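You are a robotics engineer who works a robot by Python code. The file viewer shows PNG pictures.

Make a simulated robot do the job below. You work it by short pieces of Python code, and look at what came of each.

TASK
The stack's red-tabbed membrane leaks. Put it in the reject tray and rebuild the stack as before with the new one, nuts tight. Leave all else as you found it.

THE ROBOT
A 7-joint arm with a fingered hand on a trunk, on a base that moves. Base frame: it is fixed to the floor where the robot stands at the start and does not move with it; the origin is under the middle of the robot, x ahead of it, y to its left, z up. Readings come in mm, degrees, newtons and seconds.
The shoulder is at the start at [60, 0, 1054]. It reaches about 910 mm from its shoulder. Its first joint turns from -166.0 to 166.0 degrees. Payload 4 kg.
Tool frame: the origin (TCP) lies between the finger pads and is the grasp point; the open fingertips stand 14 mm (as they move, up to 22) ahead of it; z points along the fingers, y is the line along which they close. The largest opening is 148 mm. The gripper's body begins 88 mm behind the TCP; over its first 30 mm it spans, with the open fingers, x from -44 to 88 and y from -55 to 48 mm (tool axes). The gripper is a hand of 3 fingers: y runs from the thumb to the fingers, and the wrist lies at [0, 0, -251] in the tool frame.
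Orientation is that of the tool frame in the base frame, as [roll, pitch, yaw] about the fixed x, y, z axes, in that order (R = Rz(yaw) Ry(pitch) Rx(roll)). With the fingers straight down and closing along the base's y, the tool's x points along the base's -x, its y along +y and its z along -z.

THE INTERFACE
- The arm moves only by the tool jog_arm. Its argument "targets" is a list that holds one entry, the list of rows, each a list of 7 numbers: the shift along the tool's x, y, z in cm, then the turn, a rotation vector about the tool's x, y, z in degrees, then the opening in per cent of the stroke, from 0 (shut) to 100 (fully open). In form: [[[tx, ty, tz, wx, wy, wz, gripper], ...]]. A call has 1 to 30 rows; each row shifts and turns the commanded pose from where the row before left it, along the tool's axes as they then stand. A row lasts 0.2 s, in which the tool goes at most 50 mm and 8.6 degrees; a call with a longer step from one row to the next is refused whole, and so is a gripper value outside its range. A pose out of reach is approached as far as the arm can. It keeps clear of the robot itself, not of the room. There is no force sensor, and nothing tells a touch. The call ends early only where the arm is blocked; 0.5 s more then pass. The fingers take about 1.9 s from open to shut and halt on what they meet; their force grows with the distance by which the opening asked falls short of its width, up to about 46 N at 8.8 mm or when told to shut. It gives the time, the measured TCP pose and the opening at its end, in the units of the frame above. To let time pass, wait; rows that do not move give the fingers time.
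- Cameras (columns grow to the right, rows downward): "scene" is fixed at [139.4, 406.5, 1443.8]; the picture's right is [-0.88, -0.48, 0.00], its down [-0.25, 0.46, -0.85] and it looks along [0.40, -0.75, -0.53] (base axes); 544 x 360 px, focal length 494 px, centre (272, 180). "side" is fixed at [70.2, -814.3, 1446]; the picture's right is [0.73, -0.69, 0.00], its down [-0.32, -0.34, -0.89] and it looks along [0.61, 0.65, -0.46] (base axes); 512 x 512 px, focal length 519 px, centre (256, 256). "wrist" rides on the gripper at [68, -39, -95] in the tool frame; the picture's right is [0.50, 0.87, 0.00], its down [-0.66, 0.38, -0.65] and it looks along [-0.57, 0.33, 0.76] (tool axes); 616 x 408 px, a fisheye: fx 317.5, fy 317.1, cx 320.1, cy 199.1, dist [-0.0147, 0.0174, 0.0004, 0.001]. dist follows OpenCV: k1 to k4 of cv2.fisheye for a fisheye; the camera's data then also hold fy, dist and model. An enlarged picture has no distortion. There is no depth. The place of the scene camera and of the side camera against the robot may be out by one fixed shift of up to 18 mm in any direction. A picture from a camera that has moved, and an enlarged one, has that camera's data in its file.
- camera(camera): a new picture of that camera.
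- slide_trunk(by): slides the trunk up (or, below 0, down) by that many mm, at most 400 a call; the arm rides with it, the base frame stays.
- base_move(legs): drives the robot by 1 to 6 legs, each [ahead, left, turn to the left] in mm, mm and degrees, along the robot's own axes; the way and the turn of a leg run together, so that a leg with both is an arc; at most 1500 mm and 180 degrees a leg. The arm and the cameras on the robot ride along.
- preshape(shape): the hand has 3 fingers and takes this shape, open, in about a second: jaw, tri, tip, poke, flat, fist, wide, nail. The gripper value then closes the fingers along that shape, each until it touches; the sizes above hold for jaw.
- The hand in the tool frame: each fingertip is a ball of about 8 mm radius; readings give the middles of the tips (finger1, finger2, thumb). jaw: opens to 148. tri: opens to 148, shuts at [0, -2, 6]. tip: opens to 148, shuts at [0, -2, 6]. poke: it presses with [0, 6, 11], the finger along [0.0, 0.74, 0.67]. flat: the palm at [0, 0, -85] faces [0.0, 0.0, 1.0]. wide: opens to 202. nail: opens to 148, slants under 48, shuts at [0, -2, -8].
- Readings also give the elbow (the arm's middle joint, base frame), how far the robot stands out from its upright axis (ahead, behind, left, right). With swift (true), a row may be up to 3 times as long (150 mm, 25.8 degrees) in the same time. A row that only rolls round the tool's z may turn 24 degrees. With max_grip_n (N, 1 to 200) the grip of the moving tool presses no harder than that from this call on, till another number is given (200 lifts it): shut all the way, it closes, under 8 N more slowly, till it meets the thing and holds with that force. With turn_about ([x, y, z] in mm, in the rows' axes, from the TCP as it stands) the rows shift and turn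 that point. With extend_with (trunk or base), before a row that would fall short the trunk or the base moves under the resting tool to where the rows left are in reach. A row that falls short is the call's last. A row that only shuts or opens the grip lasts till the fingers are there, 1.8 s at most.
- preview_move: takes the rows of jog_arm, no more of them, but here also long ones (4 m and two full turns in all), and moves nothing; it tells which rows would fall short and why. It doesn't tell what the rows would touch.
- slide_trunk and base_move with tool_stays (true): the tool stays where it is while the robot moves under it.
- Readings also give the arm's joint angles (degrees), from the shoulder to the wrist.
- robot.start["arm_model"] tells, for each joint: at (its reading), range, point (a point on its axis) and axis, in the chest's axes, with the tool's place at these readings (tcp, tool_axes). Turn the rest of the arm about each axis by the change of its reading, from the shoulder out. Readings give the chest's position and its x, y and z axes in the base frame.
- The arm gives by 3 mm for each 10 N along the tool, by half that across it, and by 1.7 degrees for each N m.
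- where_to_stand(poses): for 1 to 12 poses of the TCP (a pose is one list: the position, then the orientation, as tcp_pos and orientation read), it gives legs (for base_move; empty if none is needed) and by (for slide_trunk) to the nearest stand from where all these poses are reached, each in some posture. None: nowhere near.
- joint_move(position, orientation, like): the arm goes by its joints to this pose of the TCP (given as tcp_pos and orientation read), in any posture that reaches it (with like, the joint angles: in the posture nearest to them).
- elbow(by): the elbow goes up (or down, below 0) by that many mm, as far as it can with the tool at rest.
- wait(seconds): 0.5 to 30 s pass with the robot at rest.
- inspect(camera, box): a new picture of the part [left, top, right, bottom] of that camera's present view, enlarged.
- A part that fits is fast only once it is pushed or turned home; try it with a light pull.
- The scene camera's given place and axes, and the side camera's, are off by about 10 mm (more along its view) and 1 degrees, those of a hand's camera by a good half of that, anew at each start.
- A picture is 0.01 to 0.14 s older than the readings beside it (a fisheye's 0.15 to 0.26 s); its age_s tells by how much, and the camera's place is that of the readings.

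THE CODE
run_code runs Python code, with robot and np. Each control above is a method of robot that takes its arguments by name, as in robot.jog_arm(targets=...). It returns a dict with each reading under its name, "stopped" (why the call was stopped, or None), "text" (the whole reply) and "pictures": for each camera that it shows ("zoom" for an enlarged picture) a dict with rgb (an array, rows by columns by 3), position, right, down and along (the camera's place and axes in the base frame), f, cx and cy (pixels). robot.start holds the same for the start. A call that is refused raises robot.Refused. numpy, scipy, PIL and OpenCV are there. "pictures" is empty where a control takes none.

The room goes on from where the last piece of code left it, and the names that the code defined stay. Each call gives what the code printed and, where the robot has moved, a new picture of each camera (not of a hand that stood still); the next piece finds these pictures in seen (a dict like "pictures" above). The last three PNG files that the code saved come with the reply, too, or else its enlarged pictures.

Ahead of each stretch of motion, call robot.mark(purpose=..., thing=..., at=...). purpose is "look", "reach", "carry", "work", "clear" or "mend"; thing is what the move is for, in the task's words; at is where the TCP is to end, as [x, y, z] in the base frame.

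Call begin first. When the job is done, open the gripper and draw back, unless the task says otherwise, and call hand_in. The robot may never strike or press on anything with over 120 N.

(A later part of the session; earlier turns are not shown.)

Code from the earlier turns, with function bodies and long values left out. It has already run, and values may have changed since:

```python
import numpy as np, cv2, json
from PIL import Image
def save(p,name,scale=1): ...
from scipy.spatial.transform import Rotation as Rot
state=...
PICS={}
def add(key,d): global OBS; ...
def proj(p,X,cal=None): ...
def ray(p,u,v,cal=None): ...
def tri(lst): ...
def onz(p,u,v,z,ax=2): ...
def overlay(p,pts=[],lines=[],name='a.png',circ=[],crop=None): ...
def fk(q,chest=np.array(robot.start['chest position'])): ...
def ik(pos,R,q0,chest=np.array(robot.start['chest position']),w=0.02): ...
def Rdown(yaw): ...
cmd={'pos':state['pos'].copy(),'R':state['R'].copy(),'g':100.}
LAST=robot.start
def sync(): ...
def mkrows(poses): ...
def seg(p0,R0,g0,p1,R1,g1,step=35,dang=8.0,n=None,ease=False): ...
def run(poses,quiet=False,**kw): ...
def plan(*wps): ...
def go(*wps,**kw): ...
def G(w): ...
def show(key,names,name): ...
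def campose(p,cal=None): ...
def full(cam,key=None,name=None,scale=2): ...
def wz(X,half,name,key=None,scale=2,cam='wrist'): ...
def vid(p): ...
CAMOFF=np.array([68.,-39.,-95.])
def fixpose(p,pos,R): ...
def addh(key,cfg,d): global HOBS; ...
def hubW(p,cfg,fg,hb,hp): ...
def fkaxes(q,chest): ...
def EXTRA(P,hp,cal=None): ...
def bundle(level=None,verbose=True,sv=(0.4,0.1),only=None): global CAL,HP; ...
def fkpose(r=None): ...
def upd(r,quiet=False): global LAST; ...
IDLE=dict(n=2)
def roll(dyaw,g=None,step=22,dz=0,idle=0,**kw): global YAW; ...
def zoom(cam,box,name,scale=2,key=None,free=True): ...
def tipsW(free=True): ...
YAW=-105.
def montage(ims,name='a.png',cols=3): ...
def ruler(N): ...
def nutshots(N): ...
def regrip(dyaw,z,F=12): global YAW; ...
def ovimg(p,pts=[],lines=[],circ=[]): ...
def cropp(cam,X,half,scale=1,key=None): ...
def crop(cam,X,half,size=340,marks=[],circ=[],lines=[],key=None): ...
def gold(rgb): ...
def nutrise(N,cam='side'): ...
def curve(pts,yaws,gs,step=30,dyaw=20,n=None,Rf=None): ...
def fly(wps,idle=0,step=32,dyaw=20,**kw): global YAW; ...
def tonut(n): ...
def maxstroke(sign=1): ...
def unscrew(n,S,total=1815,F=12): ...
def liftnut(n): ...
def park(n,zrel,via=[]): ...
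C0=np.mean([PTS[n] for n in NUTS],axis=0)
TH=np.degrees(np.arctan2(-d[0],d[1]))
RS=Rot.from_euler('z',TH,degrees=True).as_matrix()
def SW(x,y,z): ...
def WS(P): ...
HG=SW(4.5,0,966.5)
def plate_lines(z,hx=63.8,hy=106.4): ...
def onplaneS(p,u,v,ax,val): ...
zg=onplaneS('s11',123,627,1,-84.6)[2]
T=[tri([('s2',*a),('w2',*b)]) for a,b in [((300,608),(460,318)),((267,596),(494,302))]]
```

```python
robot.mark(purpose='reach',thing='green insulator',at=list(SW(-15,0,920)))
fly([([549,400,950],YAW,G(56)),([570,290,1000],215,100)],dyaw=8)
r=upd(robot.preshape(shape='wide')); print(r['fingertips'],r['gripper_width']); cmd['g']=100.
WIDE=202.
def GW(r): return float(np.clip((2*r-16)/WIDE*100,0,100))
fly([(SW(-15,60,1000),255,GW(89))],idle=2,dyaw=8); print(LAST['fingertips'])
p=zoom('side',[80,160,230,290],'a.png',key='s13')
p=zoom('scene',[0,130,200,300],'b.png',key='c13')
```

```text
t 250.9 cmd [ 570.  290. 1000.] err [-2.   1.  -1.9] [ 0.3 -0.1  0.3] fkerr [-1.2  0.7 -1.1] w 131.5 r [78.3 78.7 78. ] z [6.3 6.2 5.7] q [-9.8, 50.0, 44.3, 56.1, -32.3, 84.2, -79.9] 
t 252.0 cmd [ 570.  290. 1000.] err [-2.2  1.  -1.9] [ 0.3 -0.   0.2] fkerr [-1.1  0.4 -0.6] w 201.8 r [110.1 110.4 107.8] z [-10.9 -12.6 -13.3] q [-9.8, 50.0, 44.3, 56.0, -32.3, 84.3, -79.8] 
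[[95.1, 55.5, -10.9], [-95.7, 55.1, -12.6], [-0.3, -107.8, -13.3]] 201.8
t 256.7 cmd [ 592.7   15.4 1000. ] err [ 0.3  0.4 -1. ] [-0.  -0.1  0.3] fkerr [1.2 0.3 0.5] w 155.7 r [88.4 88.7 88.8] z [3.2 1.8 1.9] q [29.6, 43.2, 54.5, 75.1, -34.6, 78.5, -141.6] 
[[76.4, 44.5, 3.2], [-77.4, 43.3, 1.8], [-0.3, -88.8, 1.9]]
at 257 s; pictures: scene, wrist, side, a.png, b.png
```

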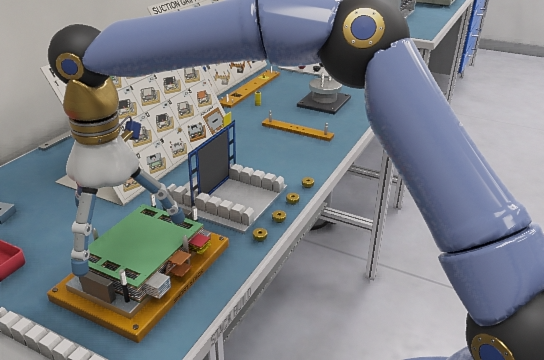

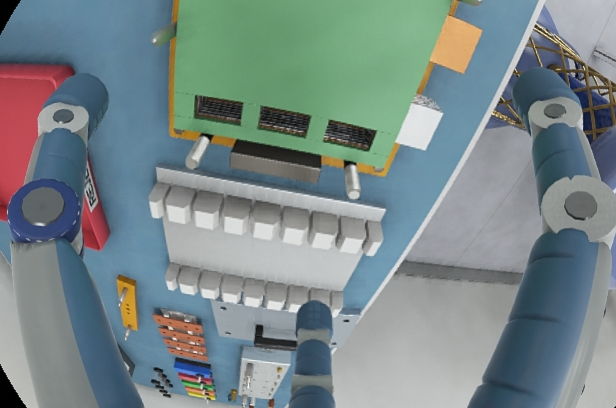

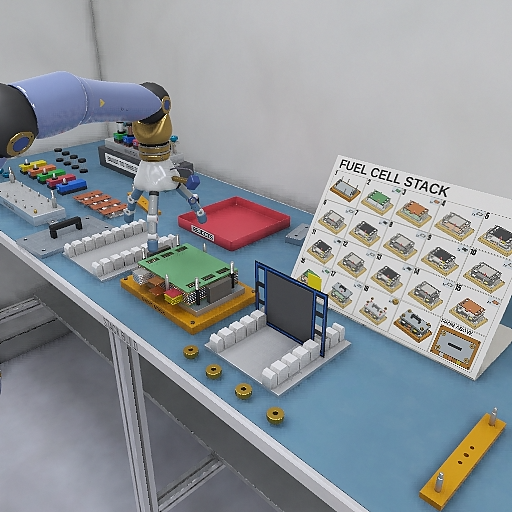

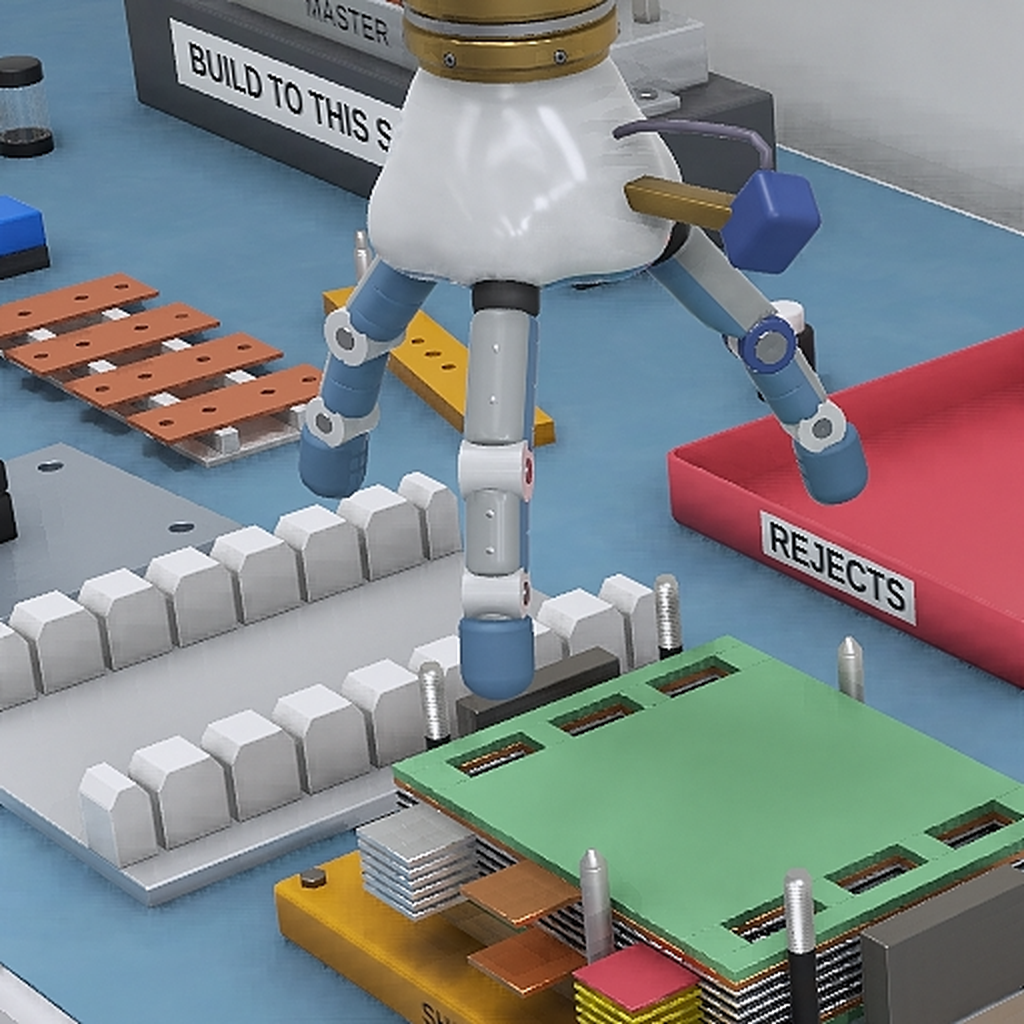

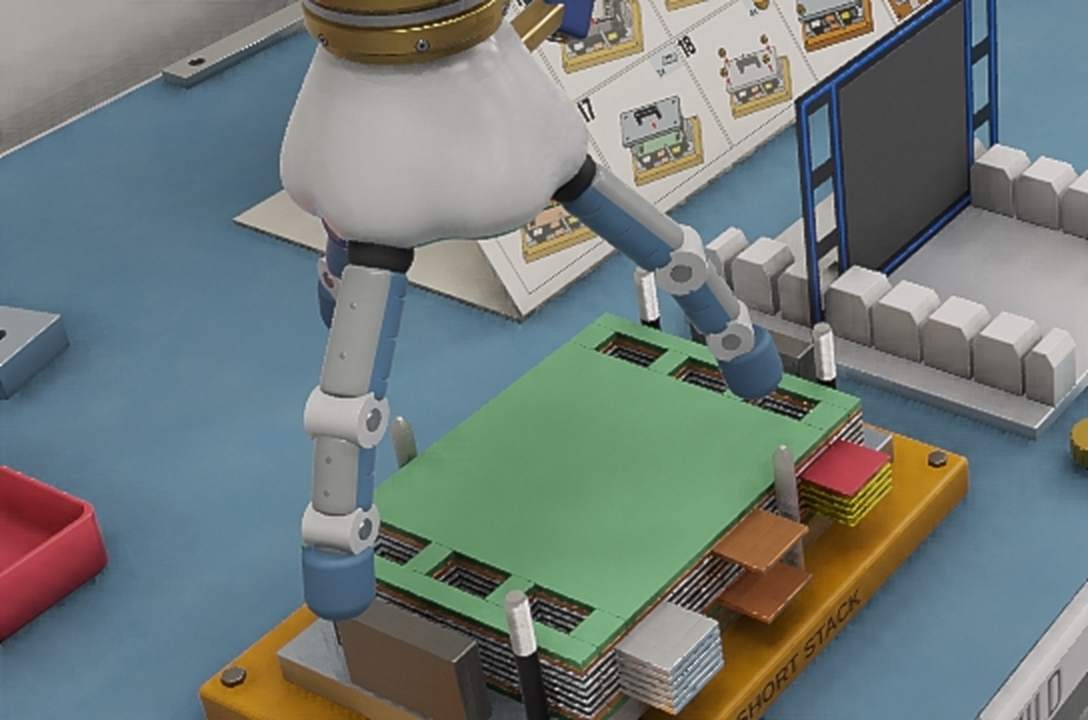

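```python
def tipz(r): return float(np.interp(r,[70,82,88.6,100,110.2],[6.4,6.2,2.3,-5.0,-12.3]))
def gripA(frame,th,zf,zt,rf=106.7,back=True,hx=64.8,hy=85.0,dx=0,dy=0):
    """pose with the fingers on two corners and the thumb on the opposite long edge; frame = sheet centre (x,y), th its heading"""
    yaw=(270. if back else 90.)+th; s=1 if back else -1
    xf=-hx-0.5*(rf-hy/0.866)       # finger balls, along the sheet's depth
    xt=hx+8.1
    rt=90
    for _ in range(5):
        dz=tipz(rt)-tipz(rf); L=np.hypot(xt-xf,zt-zf); rt=np.sqrt(L*L-dz*dz)-rf/2
    beta=np.arctan2(dz,rt+rf/2)+np.arctan2(zt-zf,xt-xf)
    R=Rdown(yaw)@Rot.from_rotvec([beta,0,0]).as_matrix()
    Rz=Rot.from_euler('z',th,degrees=True).as_matrix()
    mid=np.array([frame[0],frame[1],0])+Rz@np.array([s*xf+dx,dy,zf])
    return mid-R@np.array([0,rf/2,tipz(rf)]),R,np.degrees(beta),rt
ZG=927.4
PG,RG,b,rt=gripA(C0,TH,ZG+1.0,ZG+1.5); print(WS(PG),b,rt)
def truepose():
    p=robot.camera(camera='wrist')['pictures']['wrist']
    return (state['pos']+fkpose()[0]+(p['position']-cmd['R']@CAMOFF))/3
go(dict(p=PG+[0,0,45],R=RG,g=100,ease=True),dict(p=PG+[0,0,10],n=4,ease=True),IDLE)
print(truepose()-cmd['pos'])
def sheet(fr,th,z,hx=64.8,hy=85.):
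    Rz=Rot.from_euler('z',th,degrees=True).as_matrix(); return [np.array([fr[0],fr[1],0])+Rz@np.array([a*hx,b*hy,z]) for a,b in [(-1,-1),(-1,1),(1,1),(1,-1),(-1,-1)]]
def tipviews(z,size=400):
    T=tipsW(); L=[sheet(C0,TH,z)]; cc=[(t,8) for t in T]
    return [crop('side',T[0],14,size,circ=cc,lines=L),crop('scene',T[1],16,size,circ=cc,lines=L),crop('side',T[2],14,size,circ=cc,lines=L),crop('wrist',T[0],55,size,circ=cc,lines=L),crop('wrist',T[1],45,size,circ=cc,lines=L),crop('wrist',T[2],55,size,circ=cc,lines=L)]
montage(tipviews(ZG)); print([WS(t) for t in tipsW()])
```

```text
[-15.05   0.   923.49] 5.212825108208101 88.08202396398406
t 258.8 cmd [593.7 -44.6 933.5] err [ 0.5  0.9 -1.6] [-0.1  0.1  0.3] fkerr [ 0.2 -0.8 -0.2] w 201.8 r [110.3 109.1 109.6] z [-12.2 -10.5 -13. ] q [40.1, 45.4, 55.3, 87.1, -41.0, 63.6, -158.4] 
[ 0.09  0.23 -0.67]
[array([-70.64, -95.8 , 940.67]), array([-70.48,  94.4 , 938.98]), array([ 92.91,  -0.1 , 956.4 ])]
at 259 s; pictures: scene, wrist, side, a.png
```

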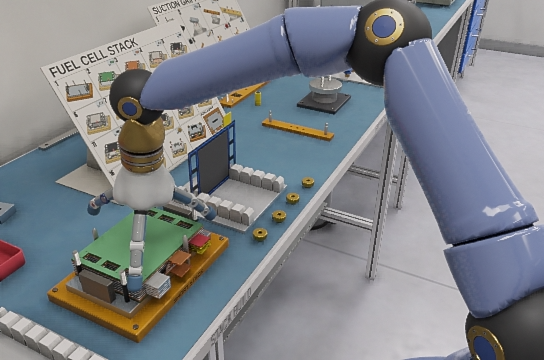

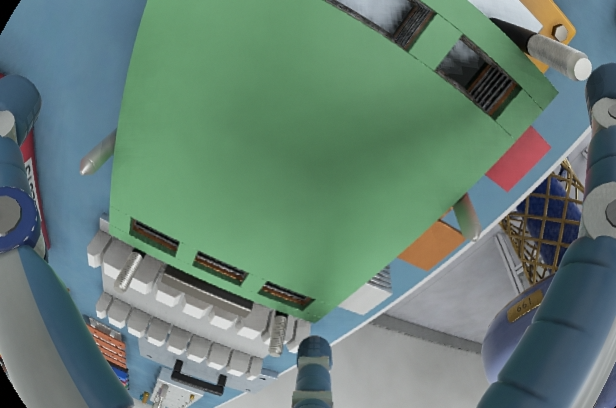

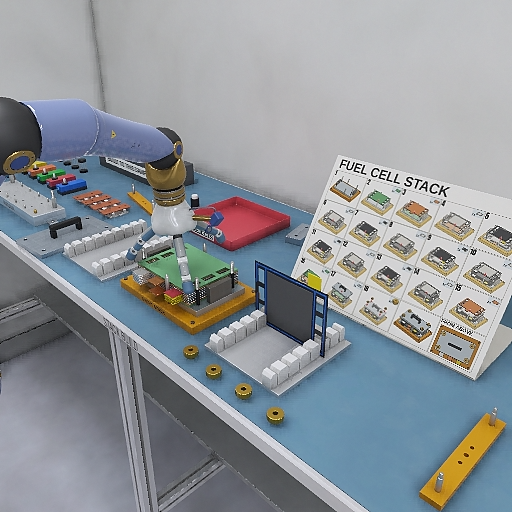

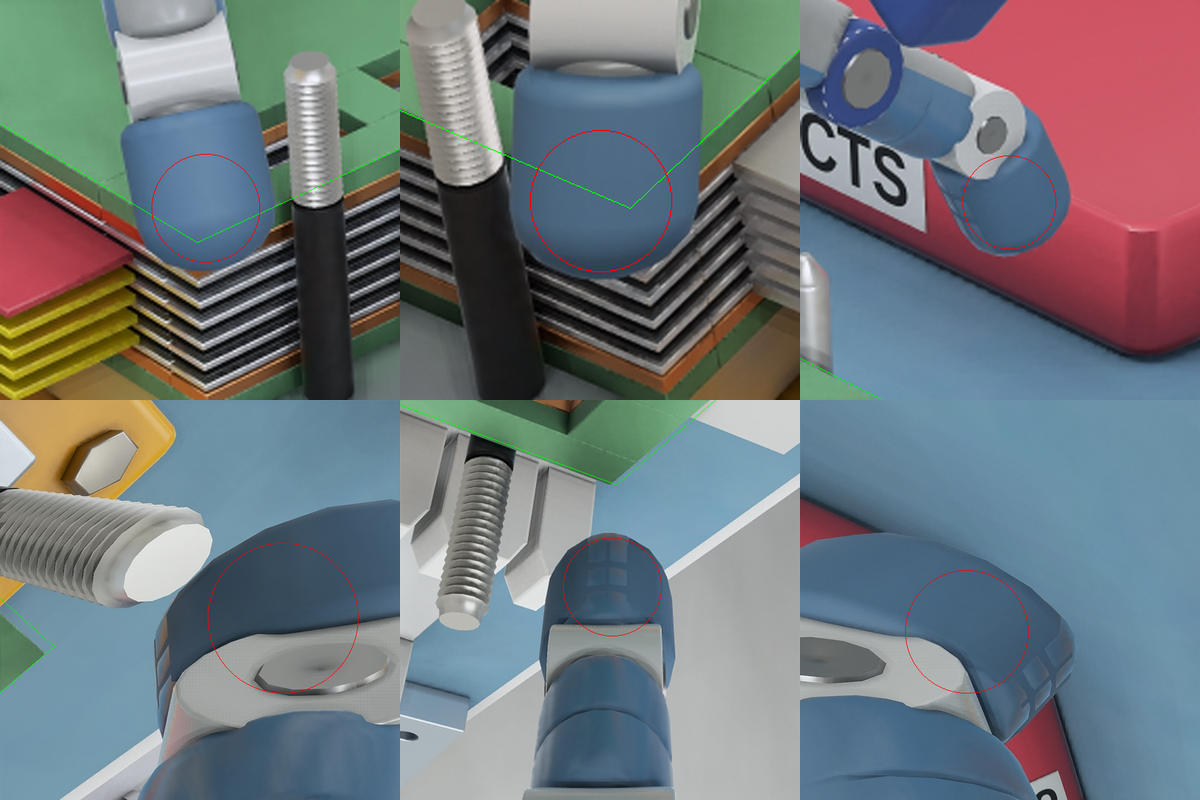

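```python
go(dict(p=PG+[0,0,0.6],n=3,ease=True),dict(n=1))
go(dict(g=GW(80),n=1),dict(n=3),max_grip_n=8)
print(LAST['fingertips'],[WS(t) for t in tipsW()],truepose()-cmd['pos'])
montage(tipviews(ZG))
```

```text
t 259.7 cmd [593.7 -44.6 924.1] err [ 1.  -0.9 -0.9] [-0.   0.1  0.2] fkerr [ 0.7 -0.5 -0.3] w 201.8 r [110.3 109.1 109.6] z [-12.2 -10.5 -13. ] q [39.8, 46.1, 54.7, 87.6, -41.6, 62.5, -158.0] 
t 261.7 cmd [593.7 -44.6 924.1] err [0.3 1.3 0.1] [-0.   0.4  0.5] fkerr [ 0.6 -0.6  0.9] w 181.1 r [104.1 104.2  86.3] z [-8.4 -8.1  1.8] q [39.7, 46.1, 54.7, 87.3, -41.5, 62.9, -158.2] 
[[90.3, 51.7, -8.4], [-90.6, 51.5, -8.1], [-0.6, -86.3, 1.8]] [array([-67.3 , -90.3 , 927.76]), array([-67.08,  90.6 , 927.48]), array([ 71.05,   0.6 , 930.14])] [0.36 0.45 0.57]
at 262 s; pictures: scene, wrist, side, a.png
```

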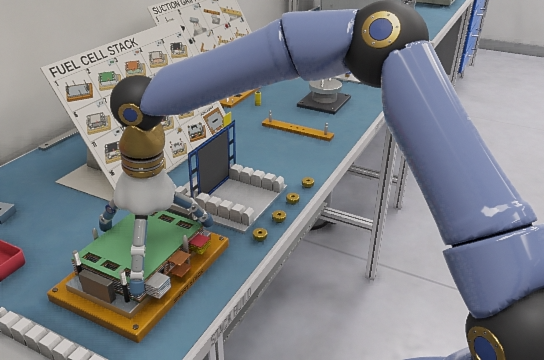

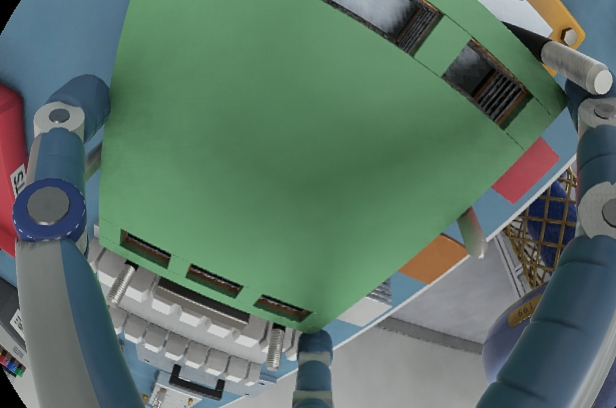

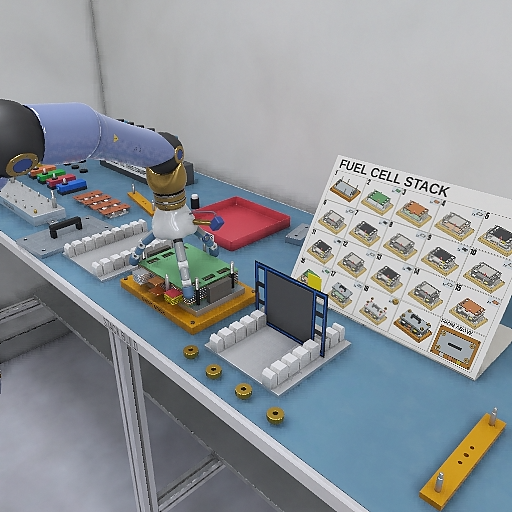

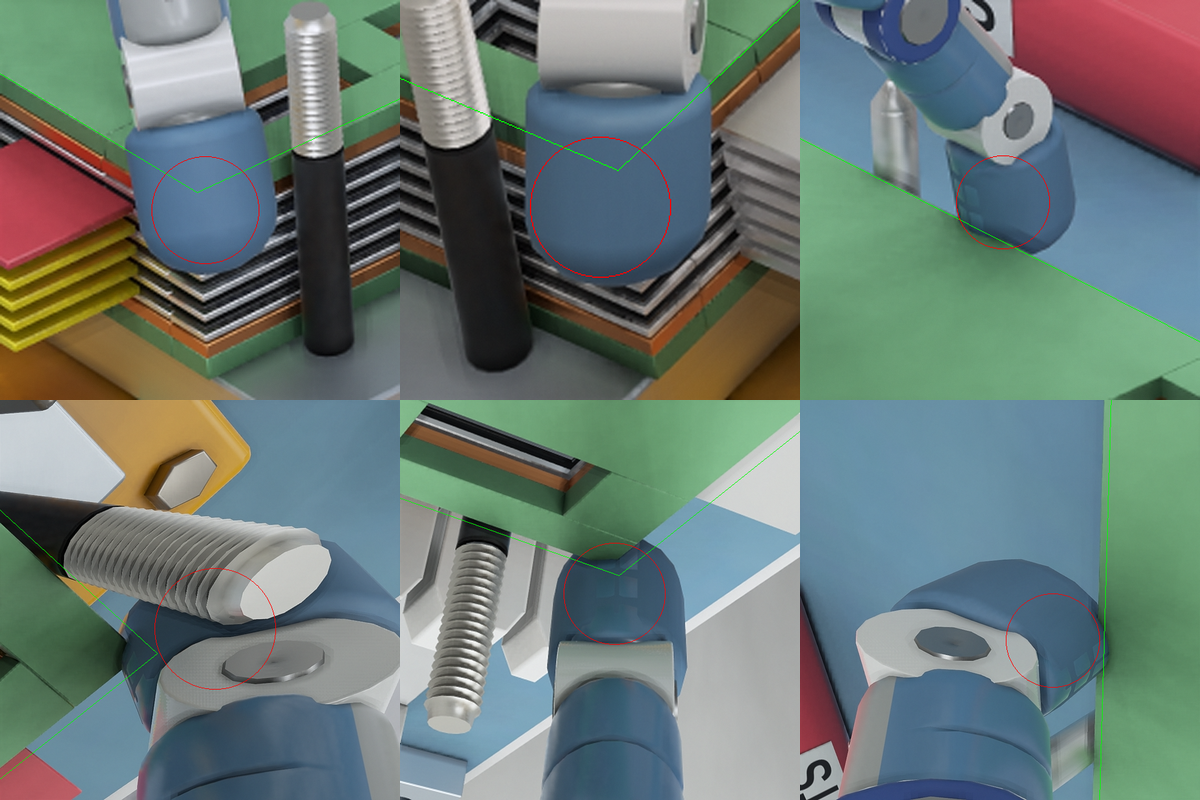

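```python
robot.mark(purpose='carry',thing='green insulator',at=[588,215,897])
go(dict(p=cmd['pos']+[0,0,8],n=4),dict(n=2))
print(LAST['fingertips'],truepose()-cmd['pos'])
def stackviews(zs=[],name=('a.png','b.png'),scale=1.6):
    p=zoom('side',[128,238,248,328],None,key='t',scale=scale); ovimg(p,lines=[sheet(C0,TH,z) for z in zs]).save(name[0])
    p=zoom('scene',[60,195,225,315],None,key='t2',scale=scale); ovimg(p,lines=[sheet(C0,TH,z) for z in zs]).save(name[1])
stackviews([ZG+8])
```

```text
t 263.4 cmd [593.7 -44.6 932.1] err [-0.5 -0.6  1.8] [0.1 0.3 0.6] fkerr [ 0.8 -0.4  1.8] w 170.9 r [99.5 98.1 82. ] z [-3.9 -4.   5.2] q [39.9, 45.6, 55.3, 86.6, -40.9, 64.0, -158.8] 
[[86.4, 49.4, -3.9], [-84.4, 50.0, -4.0], [0.2, -82.0, 5.2]] [ 0.55 -0.3   1.77]
at 263 s; pictures: scene, wrist, side, a.png, b.png
```

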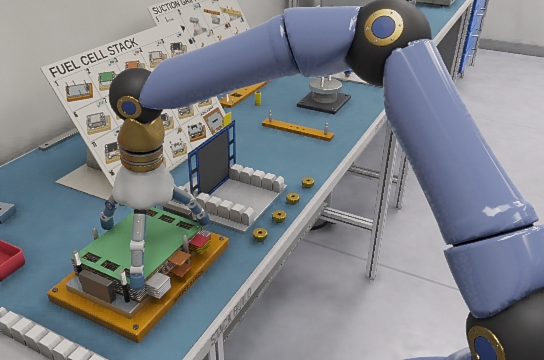

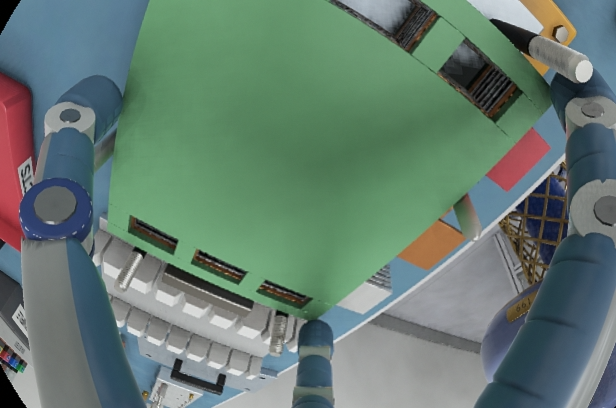

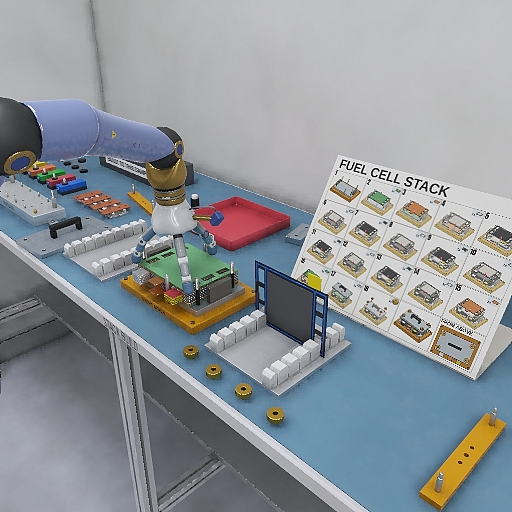

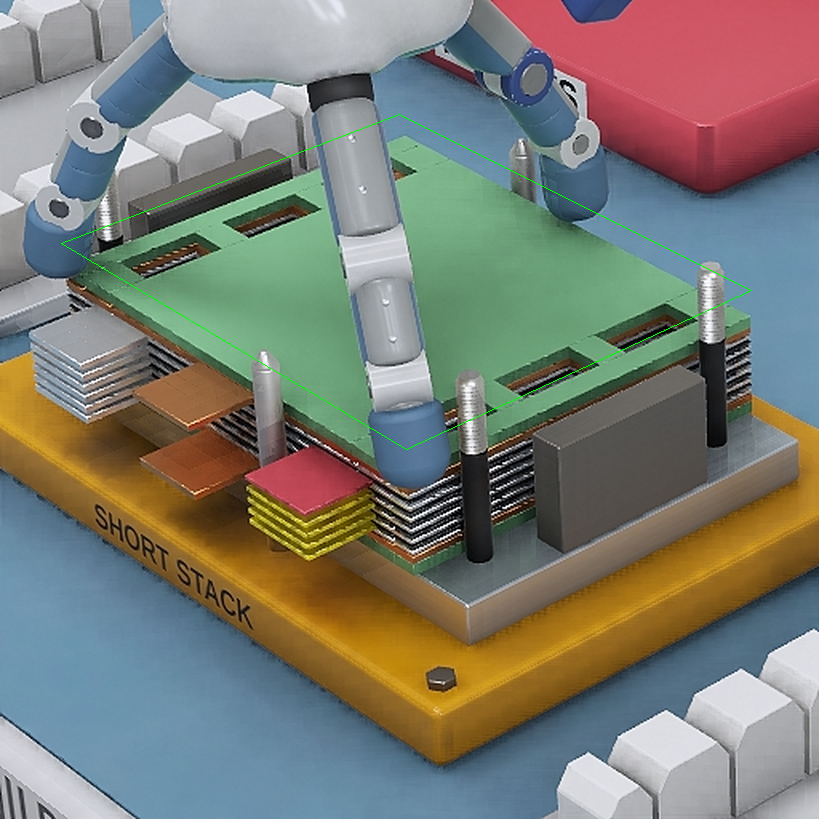

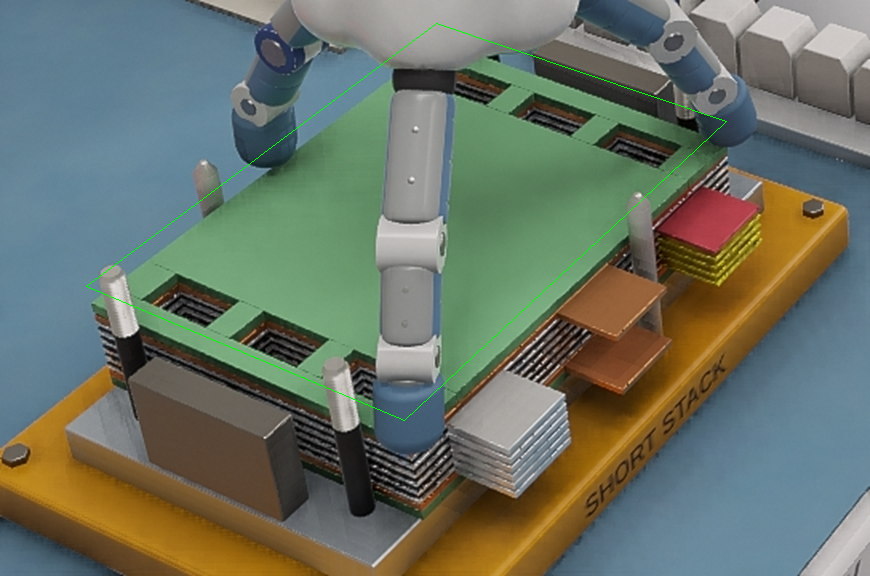

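```python
robot.mark(purpose='mend',thing='green insulator',at=list(cmd['pos']))
go(dict(g=100,n=1),IDLE)
A=PICS['s10']['rgb']; p=zoom('side',[125,232,255,332],None,key='t'); B=p['rgb']
A2=PICS['s11']['rgb']; p=zoom('side',[180,255,245,315],None,key='t'); B2=p['rgb']
def diff(A,B,k=4): return np.clip(128+k*(cv2.GaussianBlur(B.astype(float),(0,0),0.7)-cv2.GaussianBlur(A.astype(float),(0,0),0.7)),0,255).astype(np.uint8)
Image.fromarray(np.hstack([diff(A,B),diff(A2,B2)])).resize((1400,700),Image.LANCZOS).save('a.png')
```

```text
t 264.8 cmd [593.7 -44.6 932.1] err [ 0.5 -0.4 -0.1] [0.1 0.1 0.4] fkerr [ 1.7 -0.2  1. ] w 201.1 r [109.8 110.2 108.3] z [-12.3 -11.9 -14.2] q [39.8, 45.5, 55.1, 86.8, -41.0, 63.6, -158.5]
at 265 s; pictures: scene, wrist, side, a.png
```

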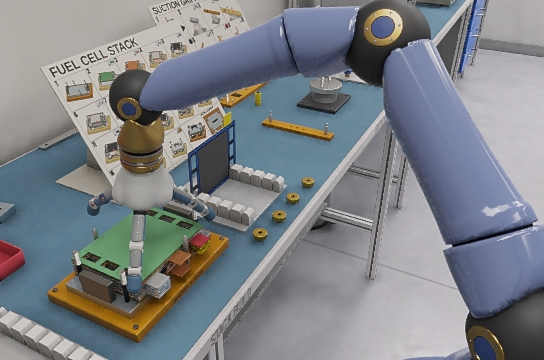

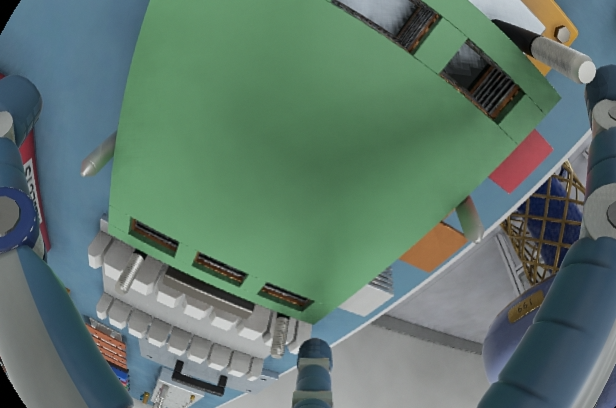

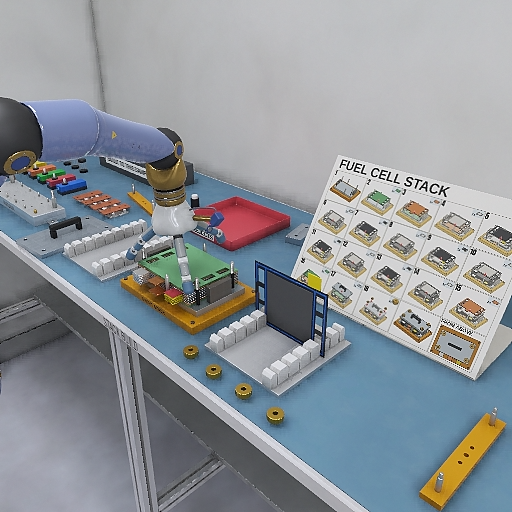

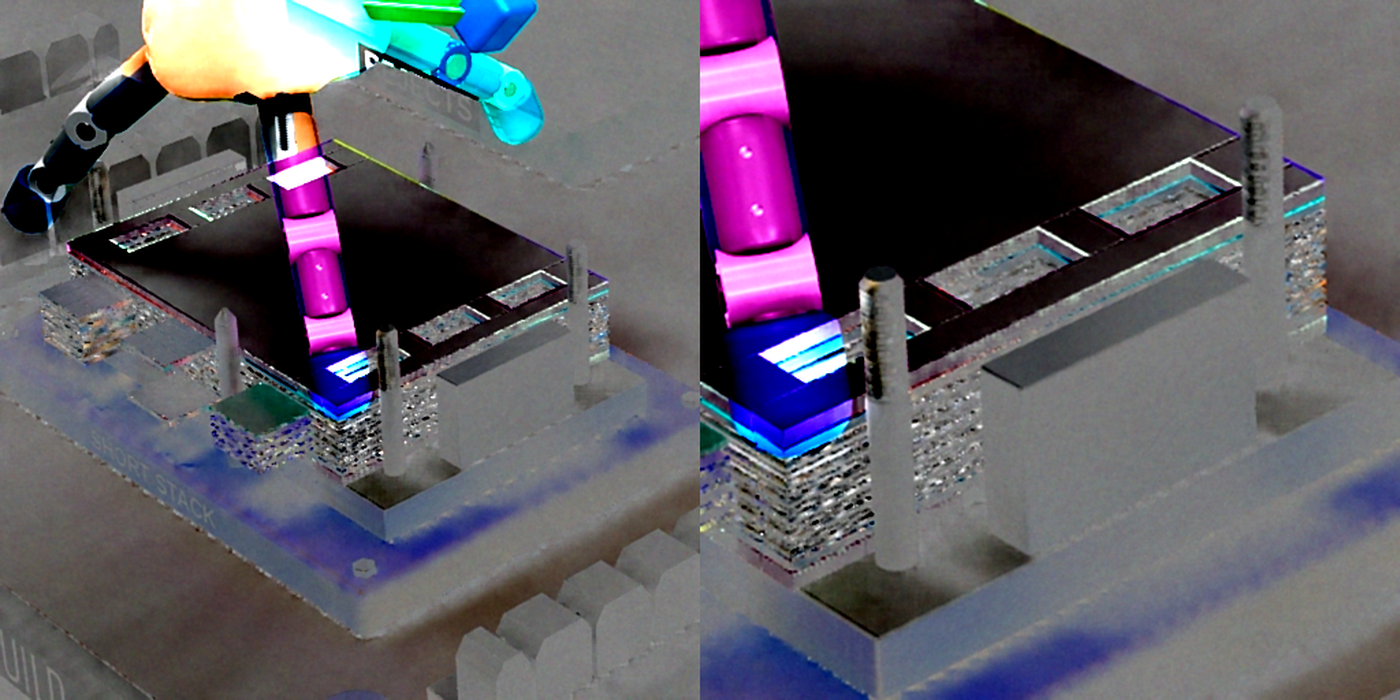

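```python
Image.fromarray(np.hstack([A2[50:300,330:512],B2[50:300,330:512]])).resize((364*4,250*4),Image.LANCZOS).save('a.png')
montage([crop('wrist',SW(-64,-85,925),40,600),crop('wrist',SW(-64,85,925),22,600)],'b.png',cols=2)
```

```text
at 265 s; pictures: a.png, b.png
```

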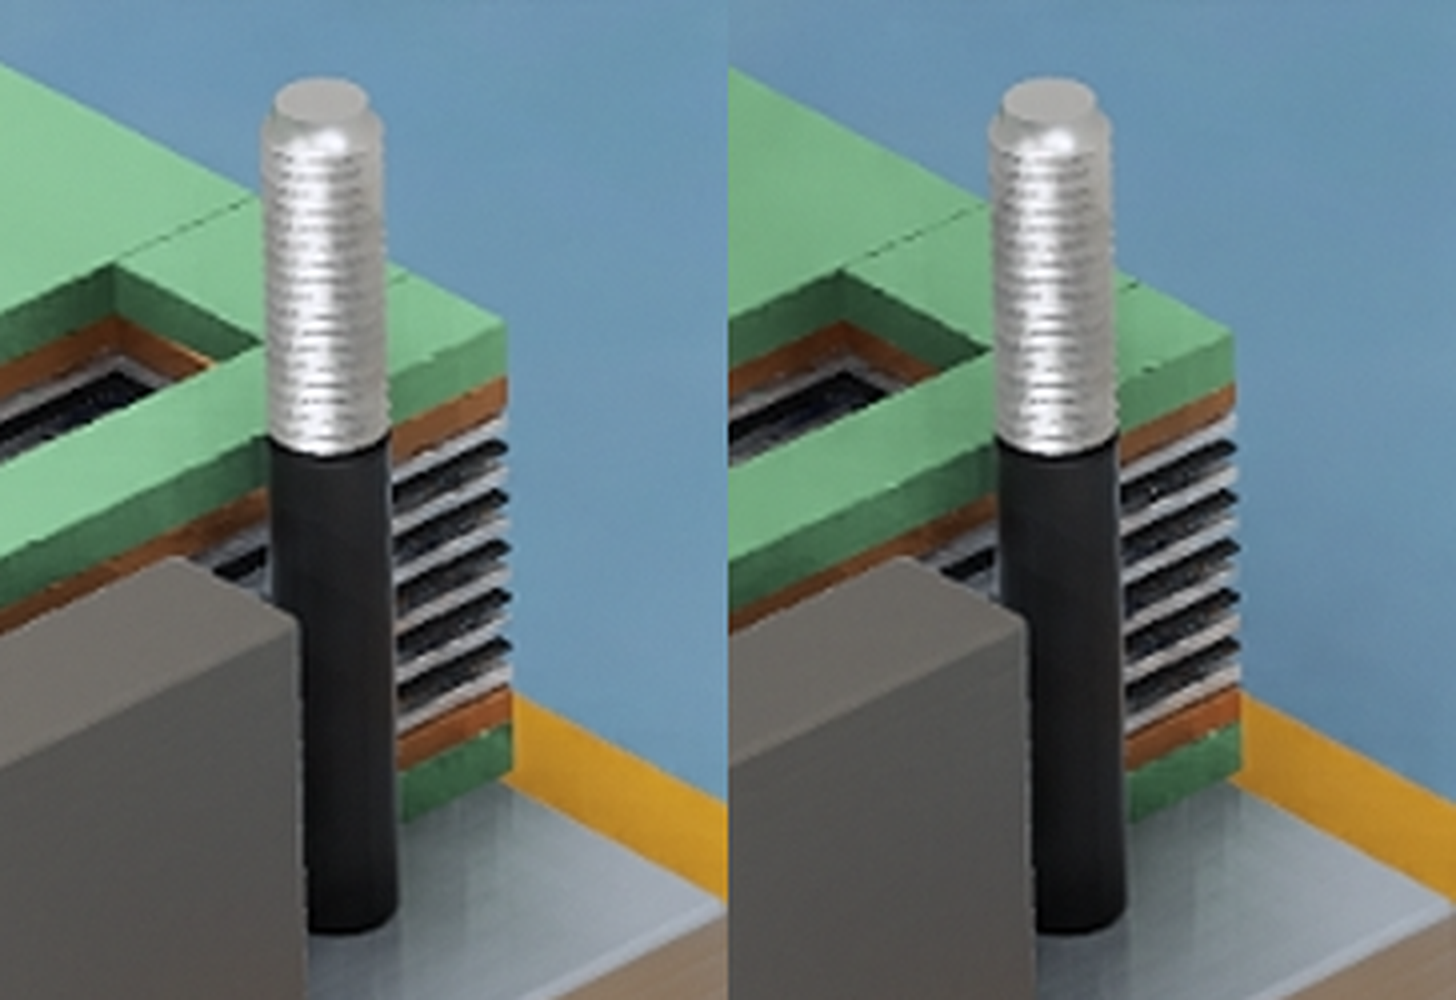

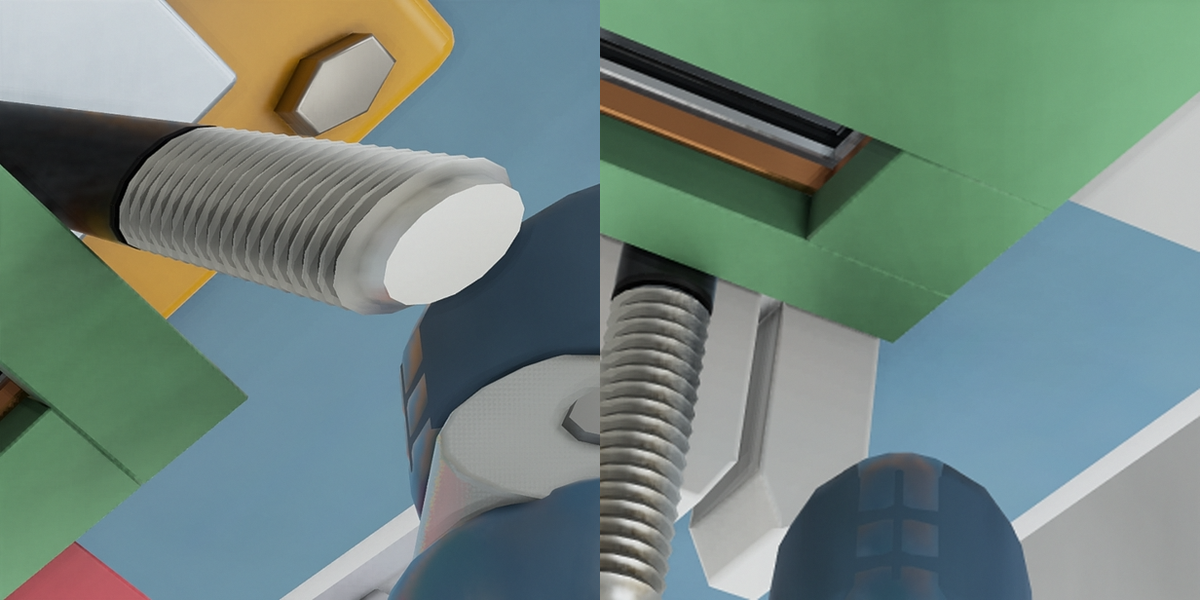

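```python
def tipz(r): return float(np.interp(r,[70,82,88.6,100,110.2],[6.4,6.1,2.3,-5.0,-12.3]))
def gripC(frame,th,zb,yf=28.5,yb=6.,tau=13.,hx=70.8):
    Rz=Rot.from_euler('z',th,degrees=True).as_matrix(); c=np.array([frame[0],frame[1],0])
    F=c+Rz@[-hx,yf,zb]; B=c+Rz@[hx,yb,zb]; d=B-F; yaw=np.degrees(np.arctan2(d[1],d[0])); r=np.linalg.norm(d)/2/0.866
    R=Rdown(yaw)@Rot.from_rotvec([np.radians(tau),0,0]).as_matrix()
    return (F+B)/2-R@np.array([0,r/2,tipz(r)]),R,yaw,r
PC,RC,yawC,rC=gripC(C0,TH,922.4); print(WS(PC),yawC,rC)
def Rtilt(yaw,tau): return Rdown(yaw)@Rot.from_rotvec([np.radians(tau),0,0]).as_matrix()
def flyT(wps,tau0,idle=0,step=32,dyaw=20,**kw):
    """like fly, with a tilt about the tool's x per point: (pos,yaw,g,tau)"""
    global YAW
    from scipy.interpolate import PchipInterpolator as PI
    pts=np.array([cmd['pos']]+[w[0] for w in wps],float); ya=np.array([YAW]+[w[1] for w in wps],float); gs=[cmd['g']]+[w[2] for w in wps]; ta=np.array([tau0]+[w[3] for w in wps],float)
    cost=np.maximum(np.maximum(np.linalg.norm(np.diff(pts,axis=0),axis=1)/step,np.hypot(np.diff(ya),np.diff(ta))/dyaw),1.0); cost[0]*=1.4; cost[-1]*=1.5
    t=np.r_[0,np.cumsum(cost)]; F=PI(t,np.c_[pts,ya,gs,ta]); n=int(np.ceil(t[-1]))
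    while True:
        v=F(np.linspace(0,t[-1],n+1)); dv=np.diff(v,axis=0)
        if np.linalg.norm(dv[:,:3],axis=1).max()<=step*1.3 and np.hypot(dv[:,3],dv[:,5]).max()<=dyaw*1.05: break
        n+=1
    ps=[(x[:3],Rtilt(x[3],x[5]),float(np.clip(x[4],0,100))) for x in v[1:]]; ps+=[ps[-1]]*idle
    r=run(ps,**({'swift':True} if dyaw>8.05 else {}),**kw); YAW=ya[-1]; return r
YAW=270+TH
robot.mark(purpose='reach',thing='insulator, collector and top plate',at=list(PC))
flyT([(cmd['pos']+[0,0,45],YAW,GW(100),5.2),(SW(0,20,995),150,GW(92),8),(PC+[0,0,55],yawC,GW(92),13),(PC+[0,0,10],yawC,GW(92),13)],5.21,idle=2)
print(truepose()-cmd['pos'],[WS(t) for t in tipsW()])
def tipviewsC(z,size=400,fr=None,th=None):
    T=tipsW(); L=[sheet(C0 if fr is None else fr,TH if th is None else th,z)]; cc=[(t,8) for t in T]
    return [crop('side',T[0],14,size,circ=cc,lines=L),crop('side',T[1],14,size,circ=cc,lines=L),crop('scene',T[1],16,size,circ=cc,lines=L),crop('wrist',T[0],55,size,circ=cc,lines=L),crop('wrist',T[1],45,size,circ=cc,lines=L),crop('scene',T[2],22,size,circ=cc,lines=L)]
montage(tipviewsC(ZG))
```

```text
[  6.13  55.82 937.22] -8.099567663104706 82.7808674962118
t 270.0 cmd [613.9  11.6 947.2] err [ 2.6 -0.4 -0.2] [-0.  -0.1  0.3] fkerr [ 1.8  1.9 -0.3] w 166.5 r [92.6 92.9 93.1] z [-0.7  0.2  0. ] q [8.4, 39.1, 6.3, 75.5, 9.9, 64.9, 90.1] 
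[ 1.95  1.12 -0.73] [array([ 77.84,  -2.  , 937.35]), array([-80.6 ,  24.27, 936.67]), array([ 20.37, 145.41, 968.16])]
at 270 s; pictures: scene, wrist, side, a.png
```

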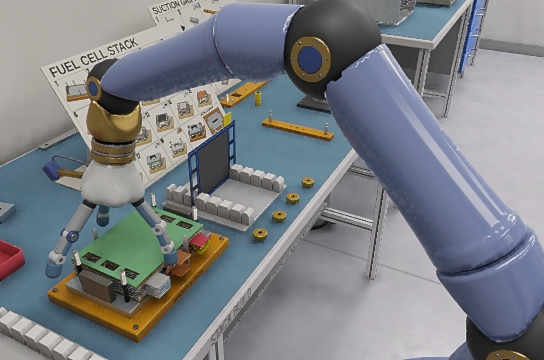

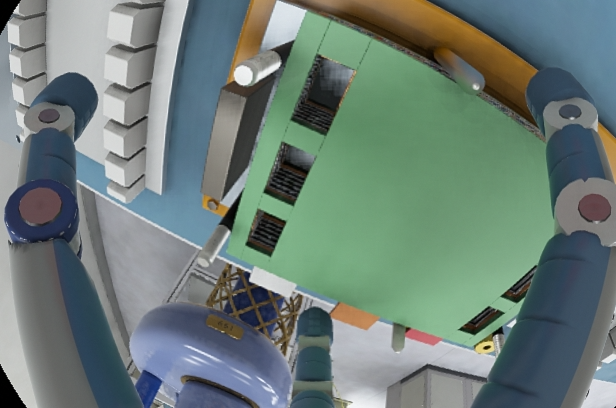

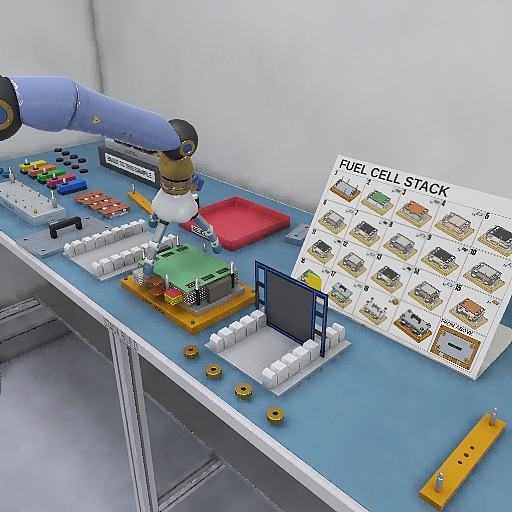

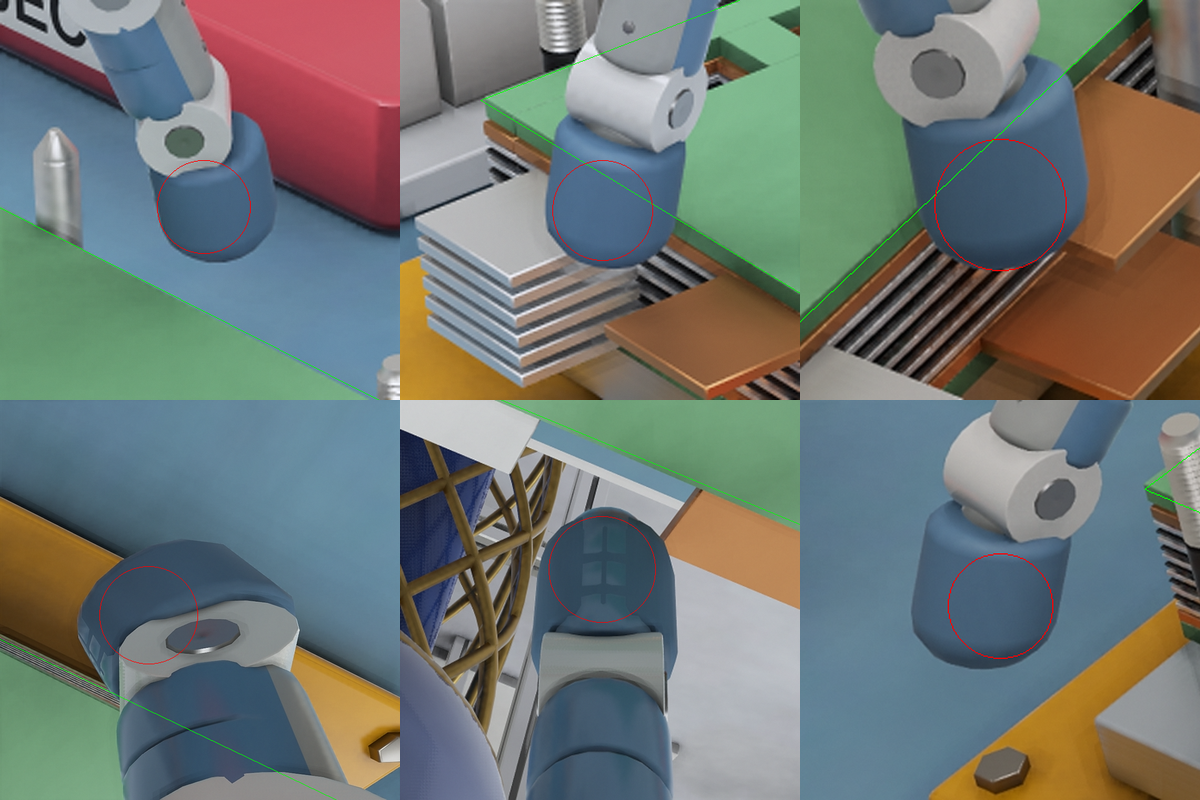

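```python
go(dict(p=PC+[-1.7,-0.5,0.6],n=3,ease=True),dict(n=1))
print(truepose()-PC)
go(dict(g=5,n=1),dict(n=4),max_grip_n=14)
def tipsT(): 
    tp=truepose(); return [tp+state['R']@np.array(t) for t in LAST['fingertips']]
print(LAST['fingertips'],[WS(t) for t in tipsT()],truepose()-PC)
OFF=truepose()-cmd['pos']; montage(tipviewsC(ZG)); OFF=np.zeros(3)
```

```text
t 270.9 cmd [612.2  11.1 937.8] err [1.6 0.7 0.7] [-0.  -0.1  0.3] fkerr [0.7 2.2 0.1] w 166.5 r [92.6 92.9 93.1] z [-0.7  0.2  0. ] q [8.5, 39.2, 6.3, 77.0, 10.0, 63.4, 89.7] 
[-0.82  1.02  0.7 ]
t 276.9 cmd [612.2  11.1 937.8] err [ 0.7 -2.1 -0.3] [-0.3 -0.1  0.4] fkerr [ 0.2 -1.4  0.3] w 133.4 r [80.5 79.3 53.2] z [5.3 5.7 8.3] q [8.7, 39.1, 6.2, 77.1, 9.9, 63.4, 89.4] 
[[71.4, 37.1, 5.3], [-70.5, 36.4, 5.7], [0.7, -53.2, 8.3]] [array([ 69.88,   8.08, 924.95]), array([-70.29,  30.13, 924.47]), array([ 13.27, 106.43, 941.75])] [-1.56 -2.39  0.94]
at 282 s; pictures: scene, wrist, side, a.png
```

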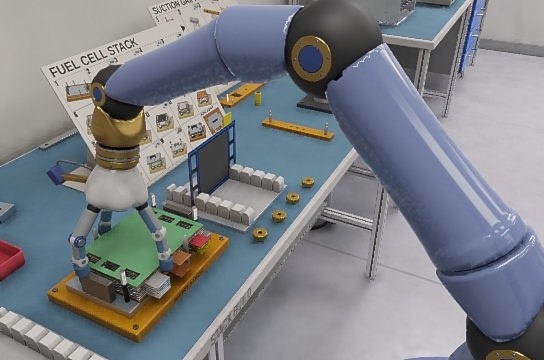

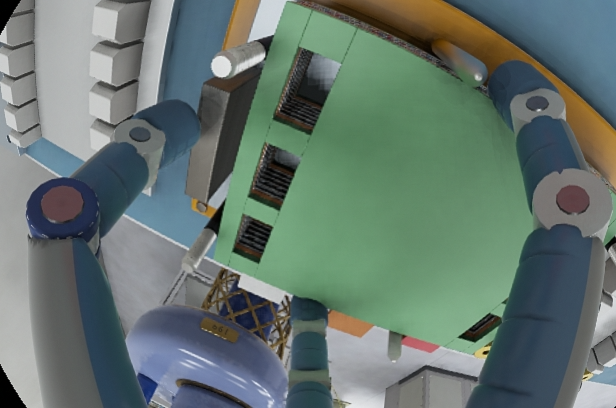

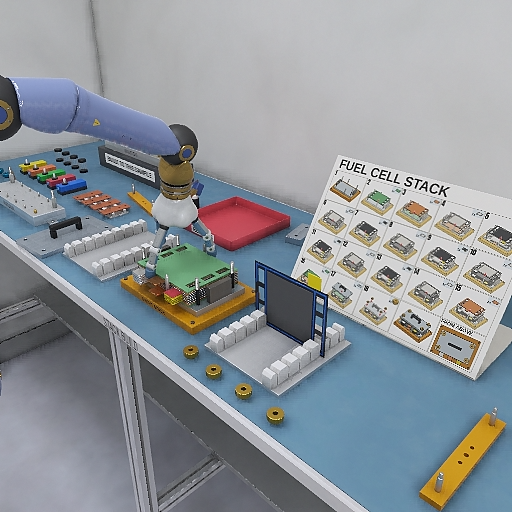

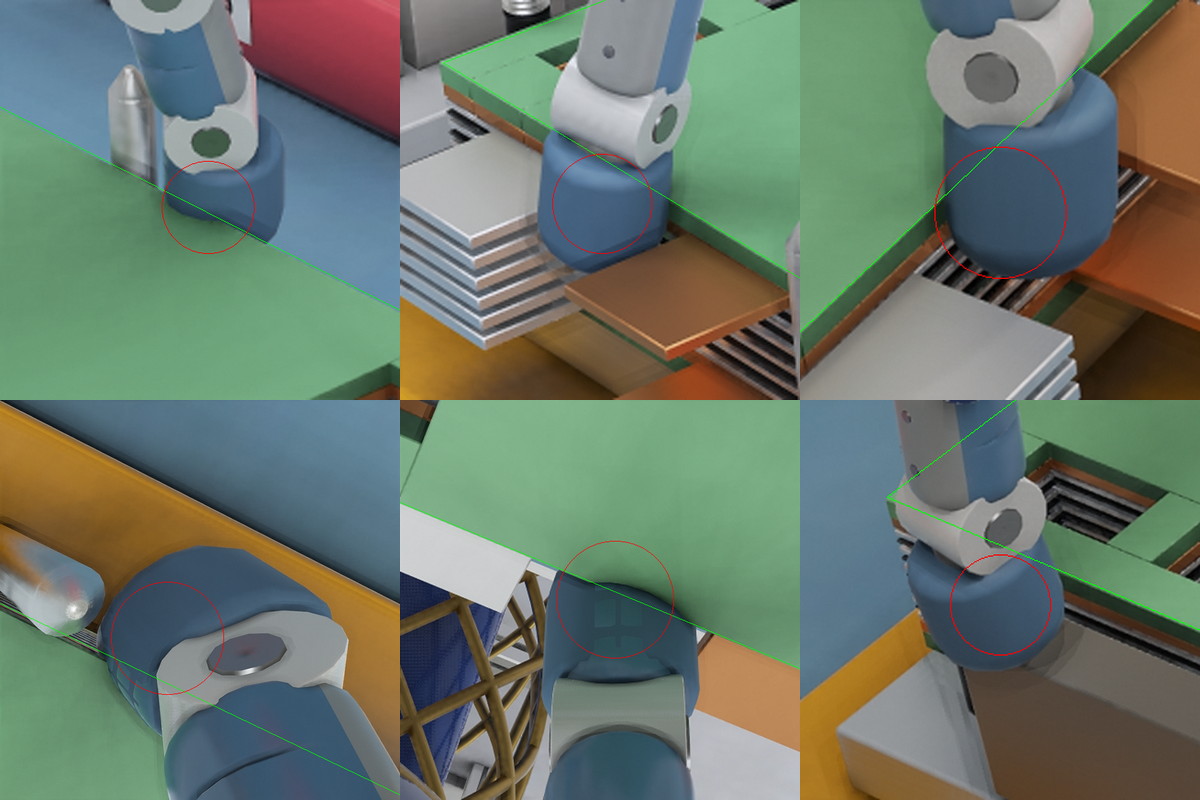

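```python
r=upd(robot.wait(seconds=0.5)); print(LAST['fingertips'],[WS(t) for t in tipsT()],truepose()-PC)
```

```text
t 284.2 cmd [612.2  11.1 937.8] err [ 0.7 -2.1 -0.3] [-0.3 -0.1  0.4] fkerr [ 0.2 -1.4  0.3] w 133.3 r [80.5 79.3 53.2] z [5.3 5.7 8.3] q [8.7, 39.1, 6.2, 77.1, 9.9, 63.4, 89.4] 
[[71.4, 37.1, 5.3], [-70.5, 36.4, 5.7], [0.7, -53.2, 8.3]] [array([ 69.89,   8.11, 924.95]), array([-70.29,  30.16, 924.47]), array([ 13.27, 106.47, 941.75])] [-1.56 -2.39  0.94]
at 285 s; pictures: scene, wrist, side
```

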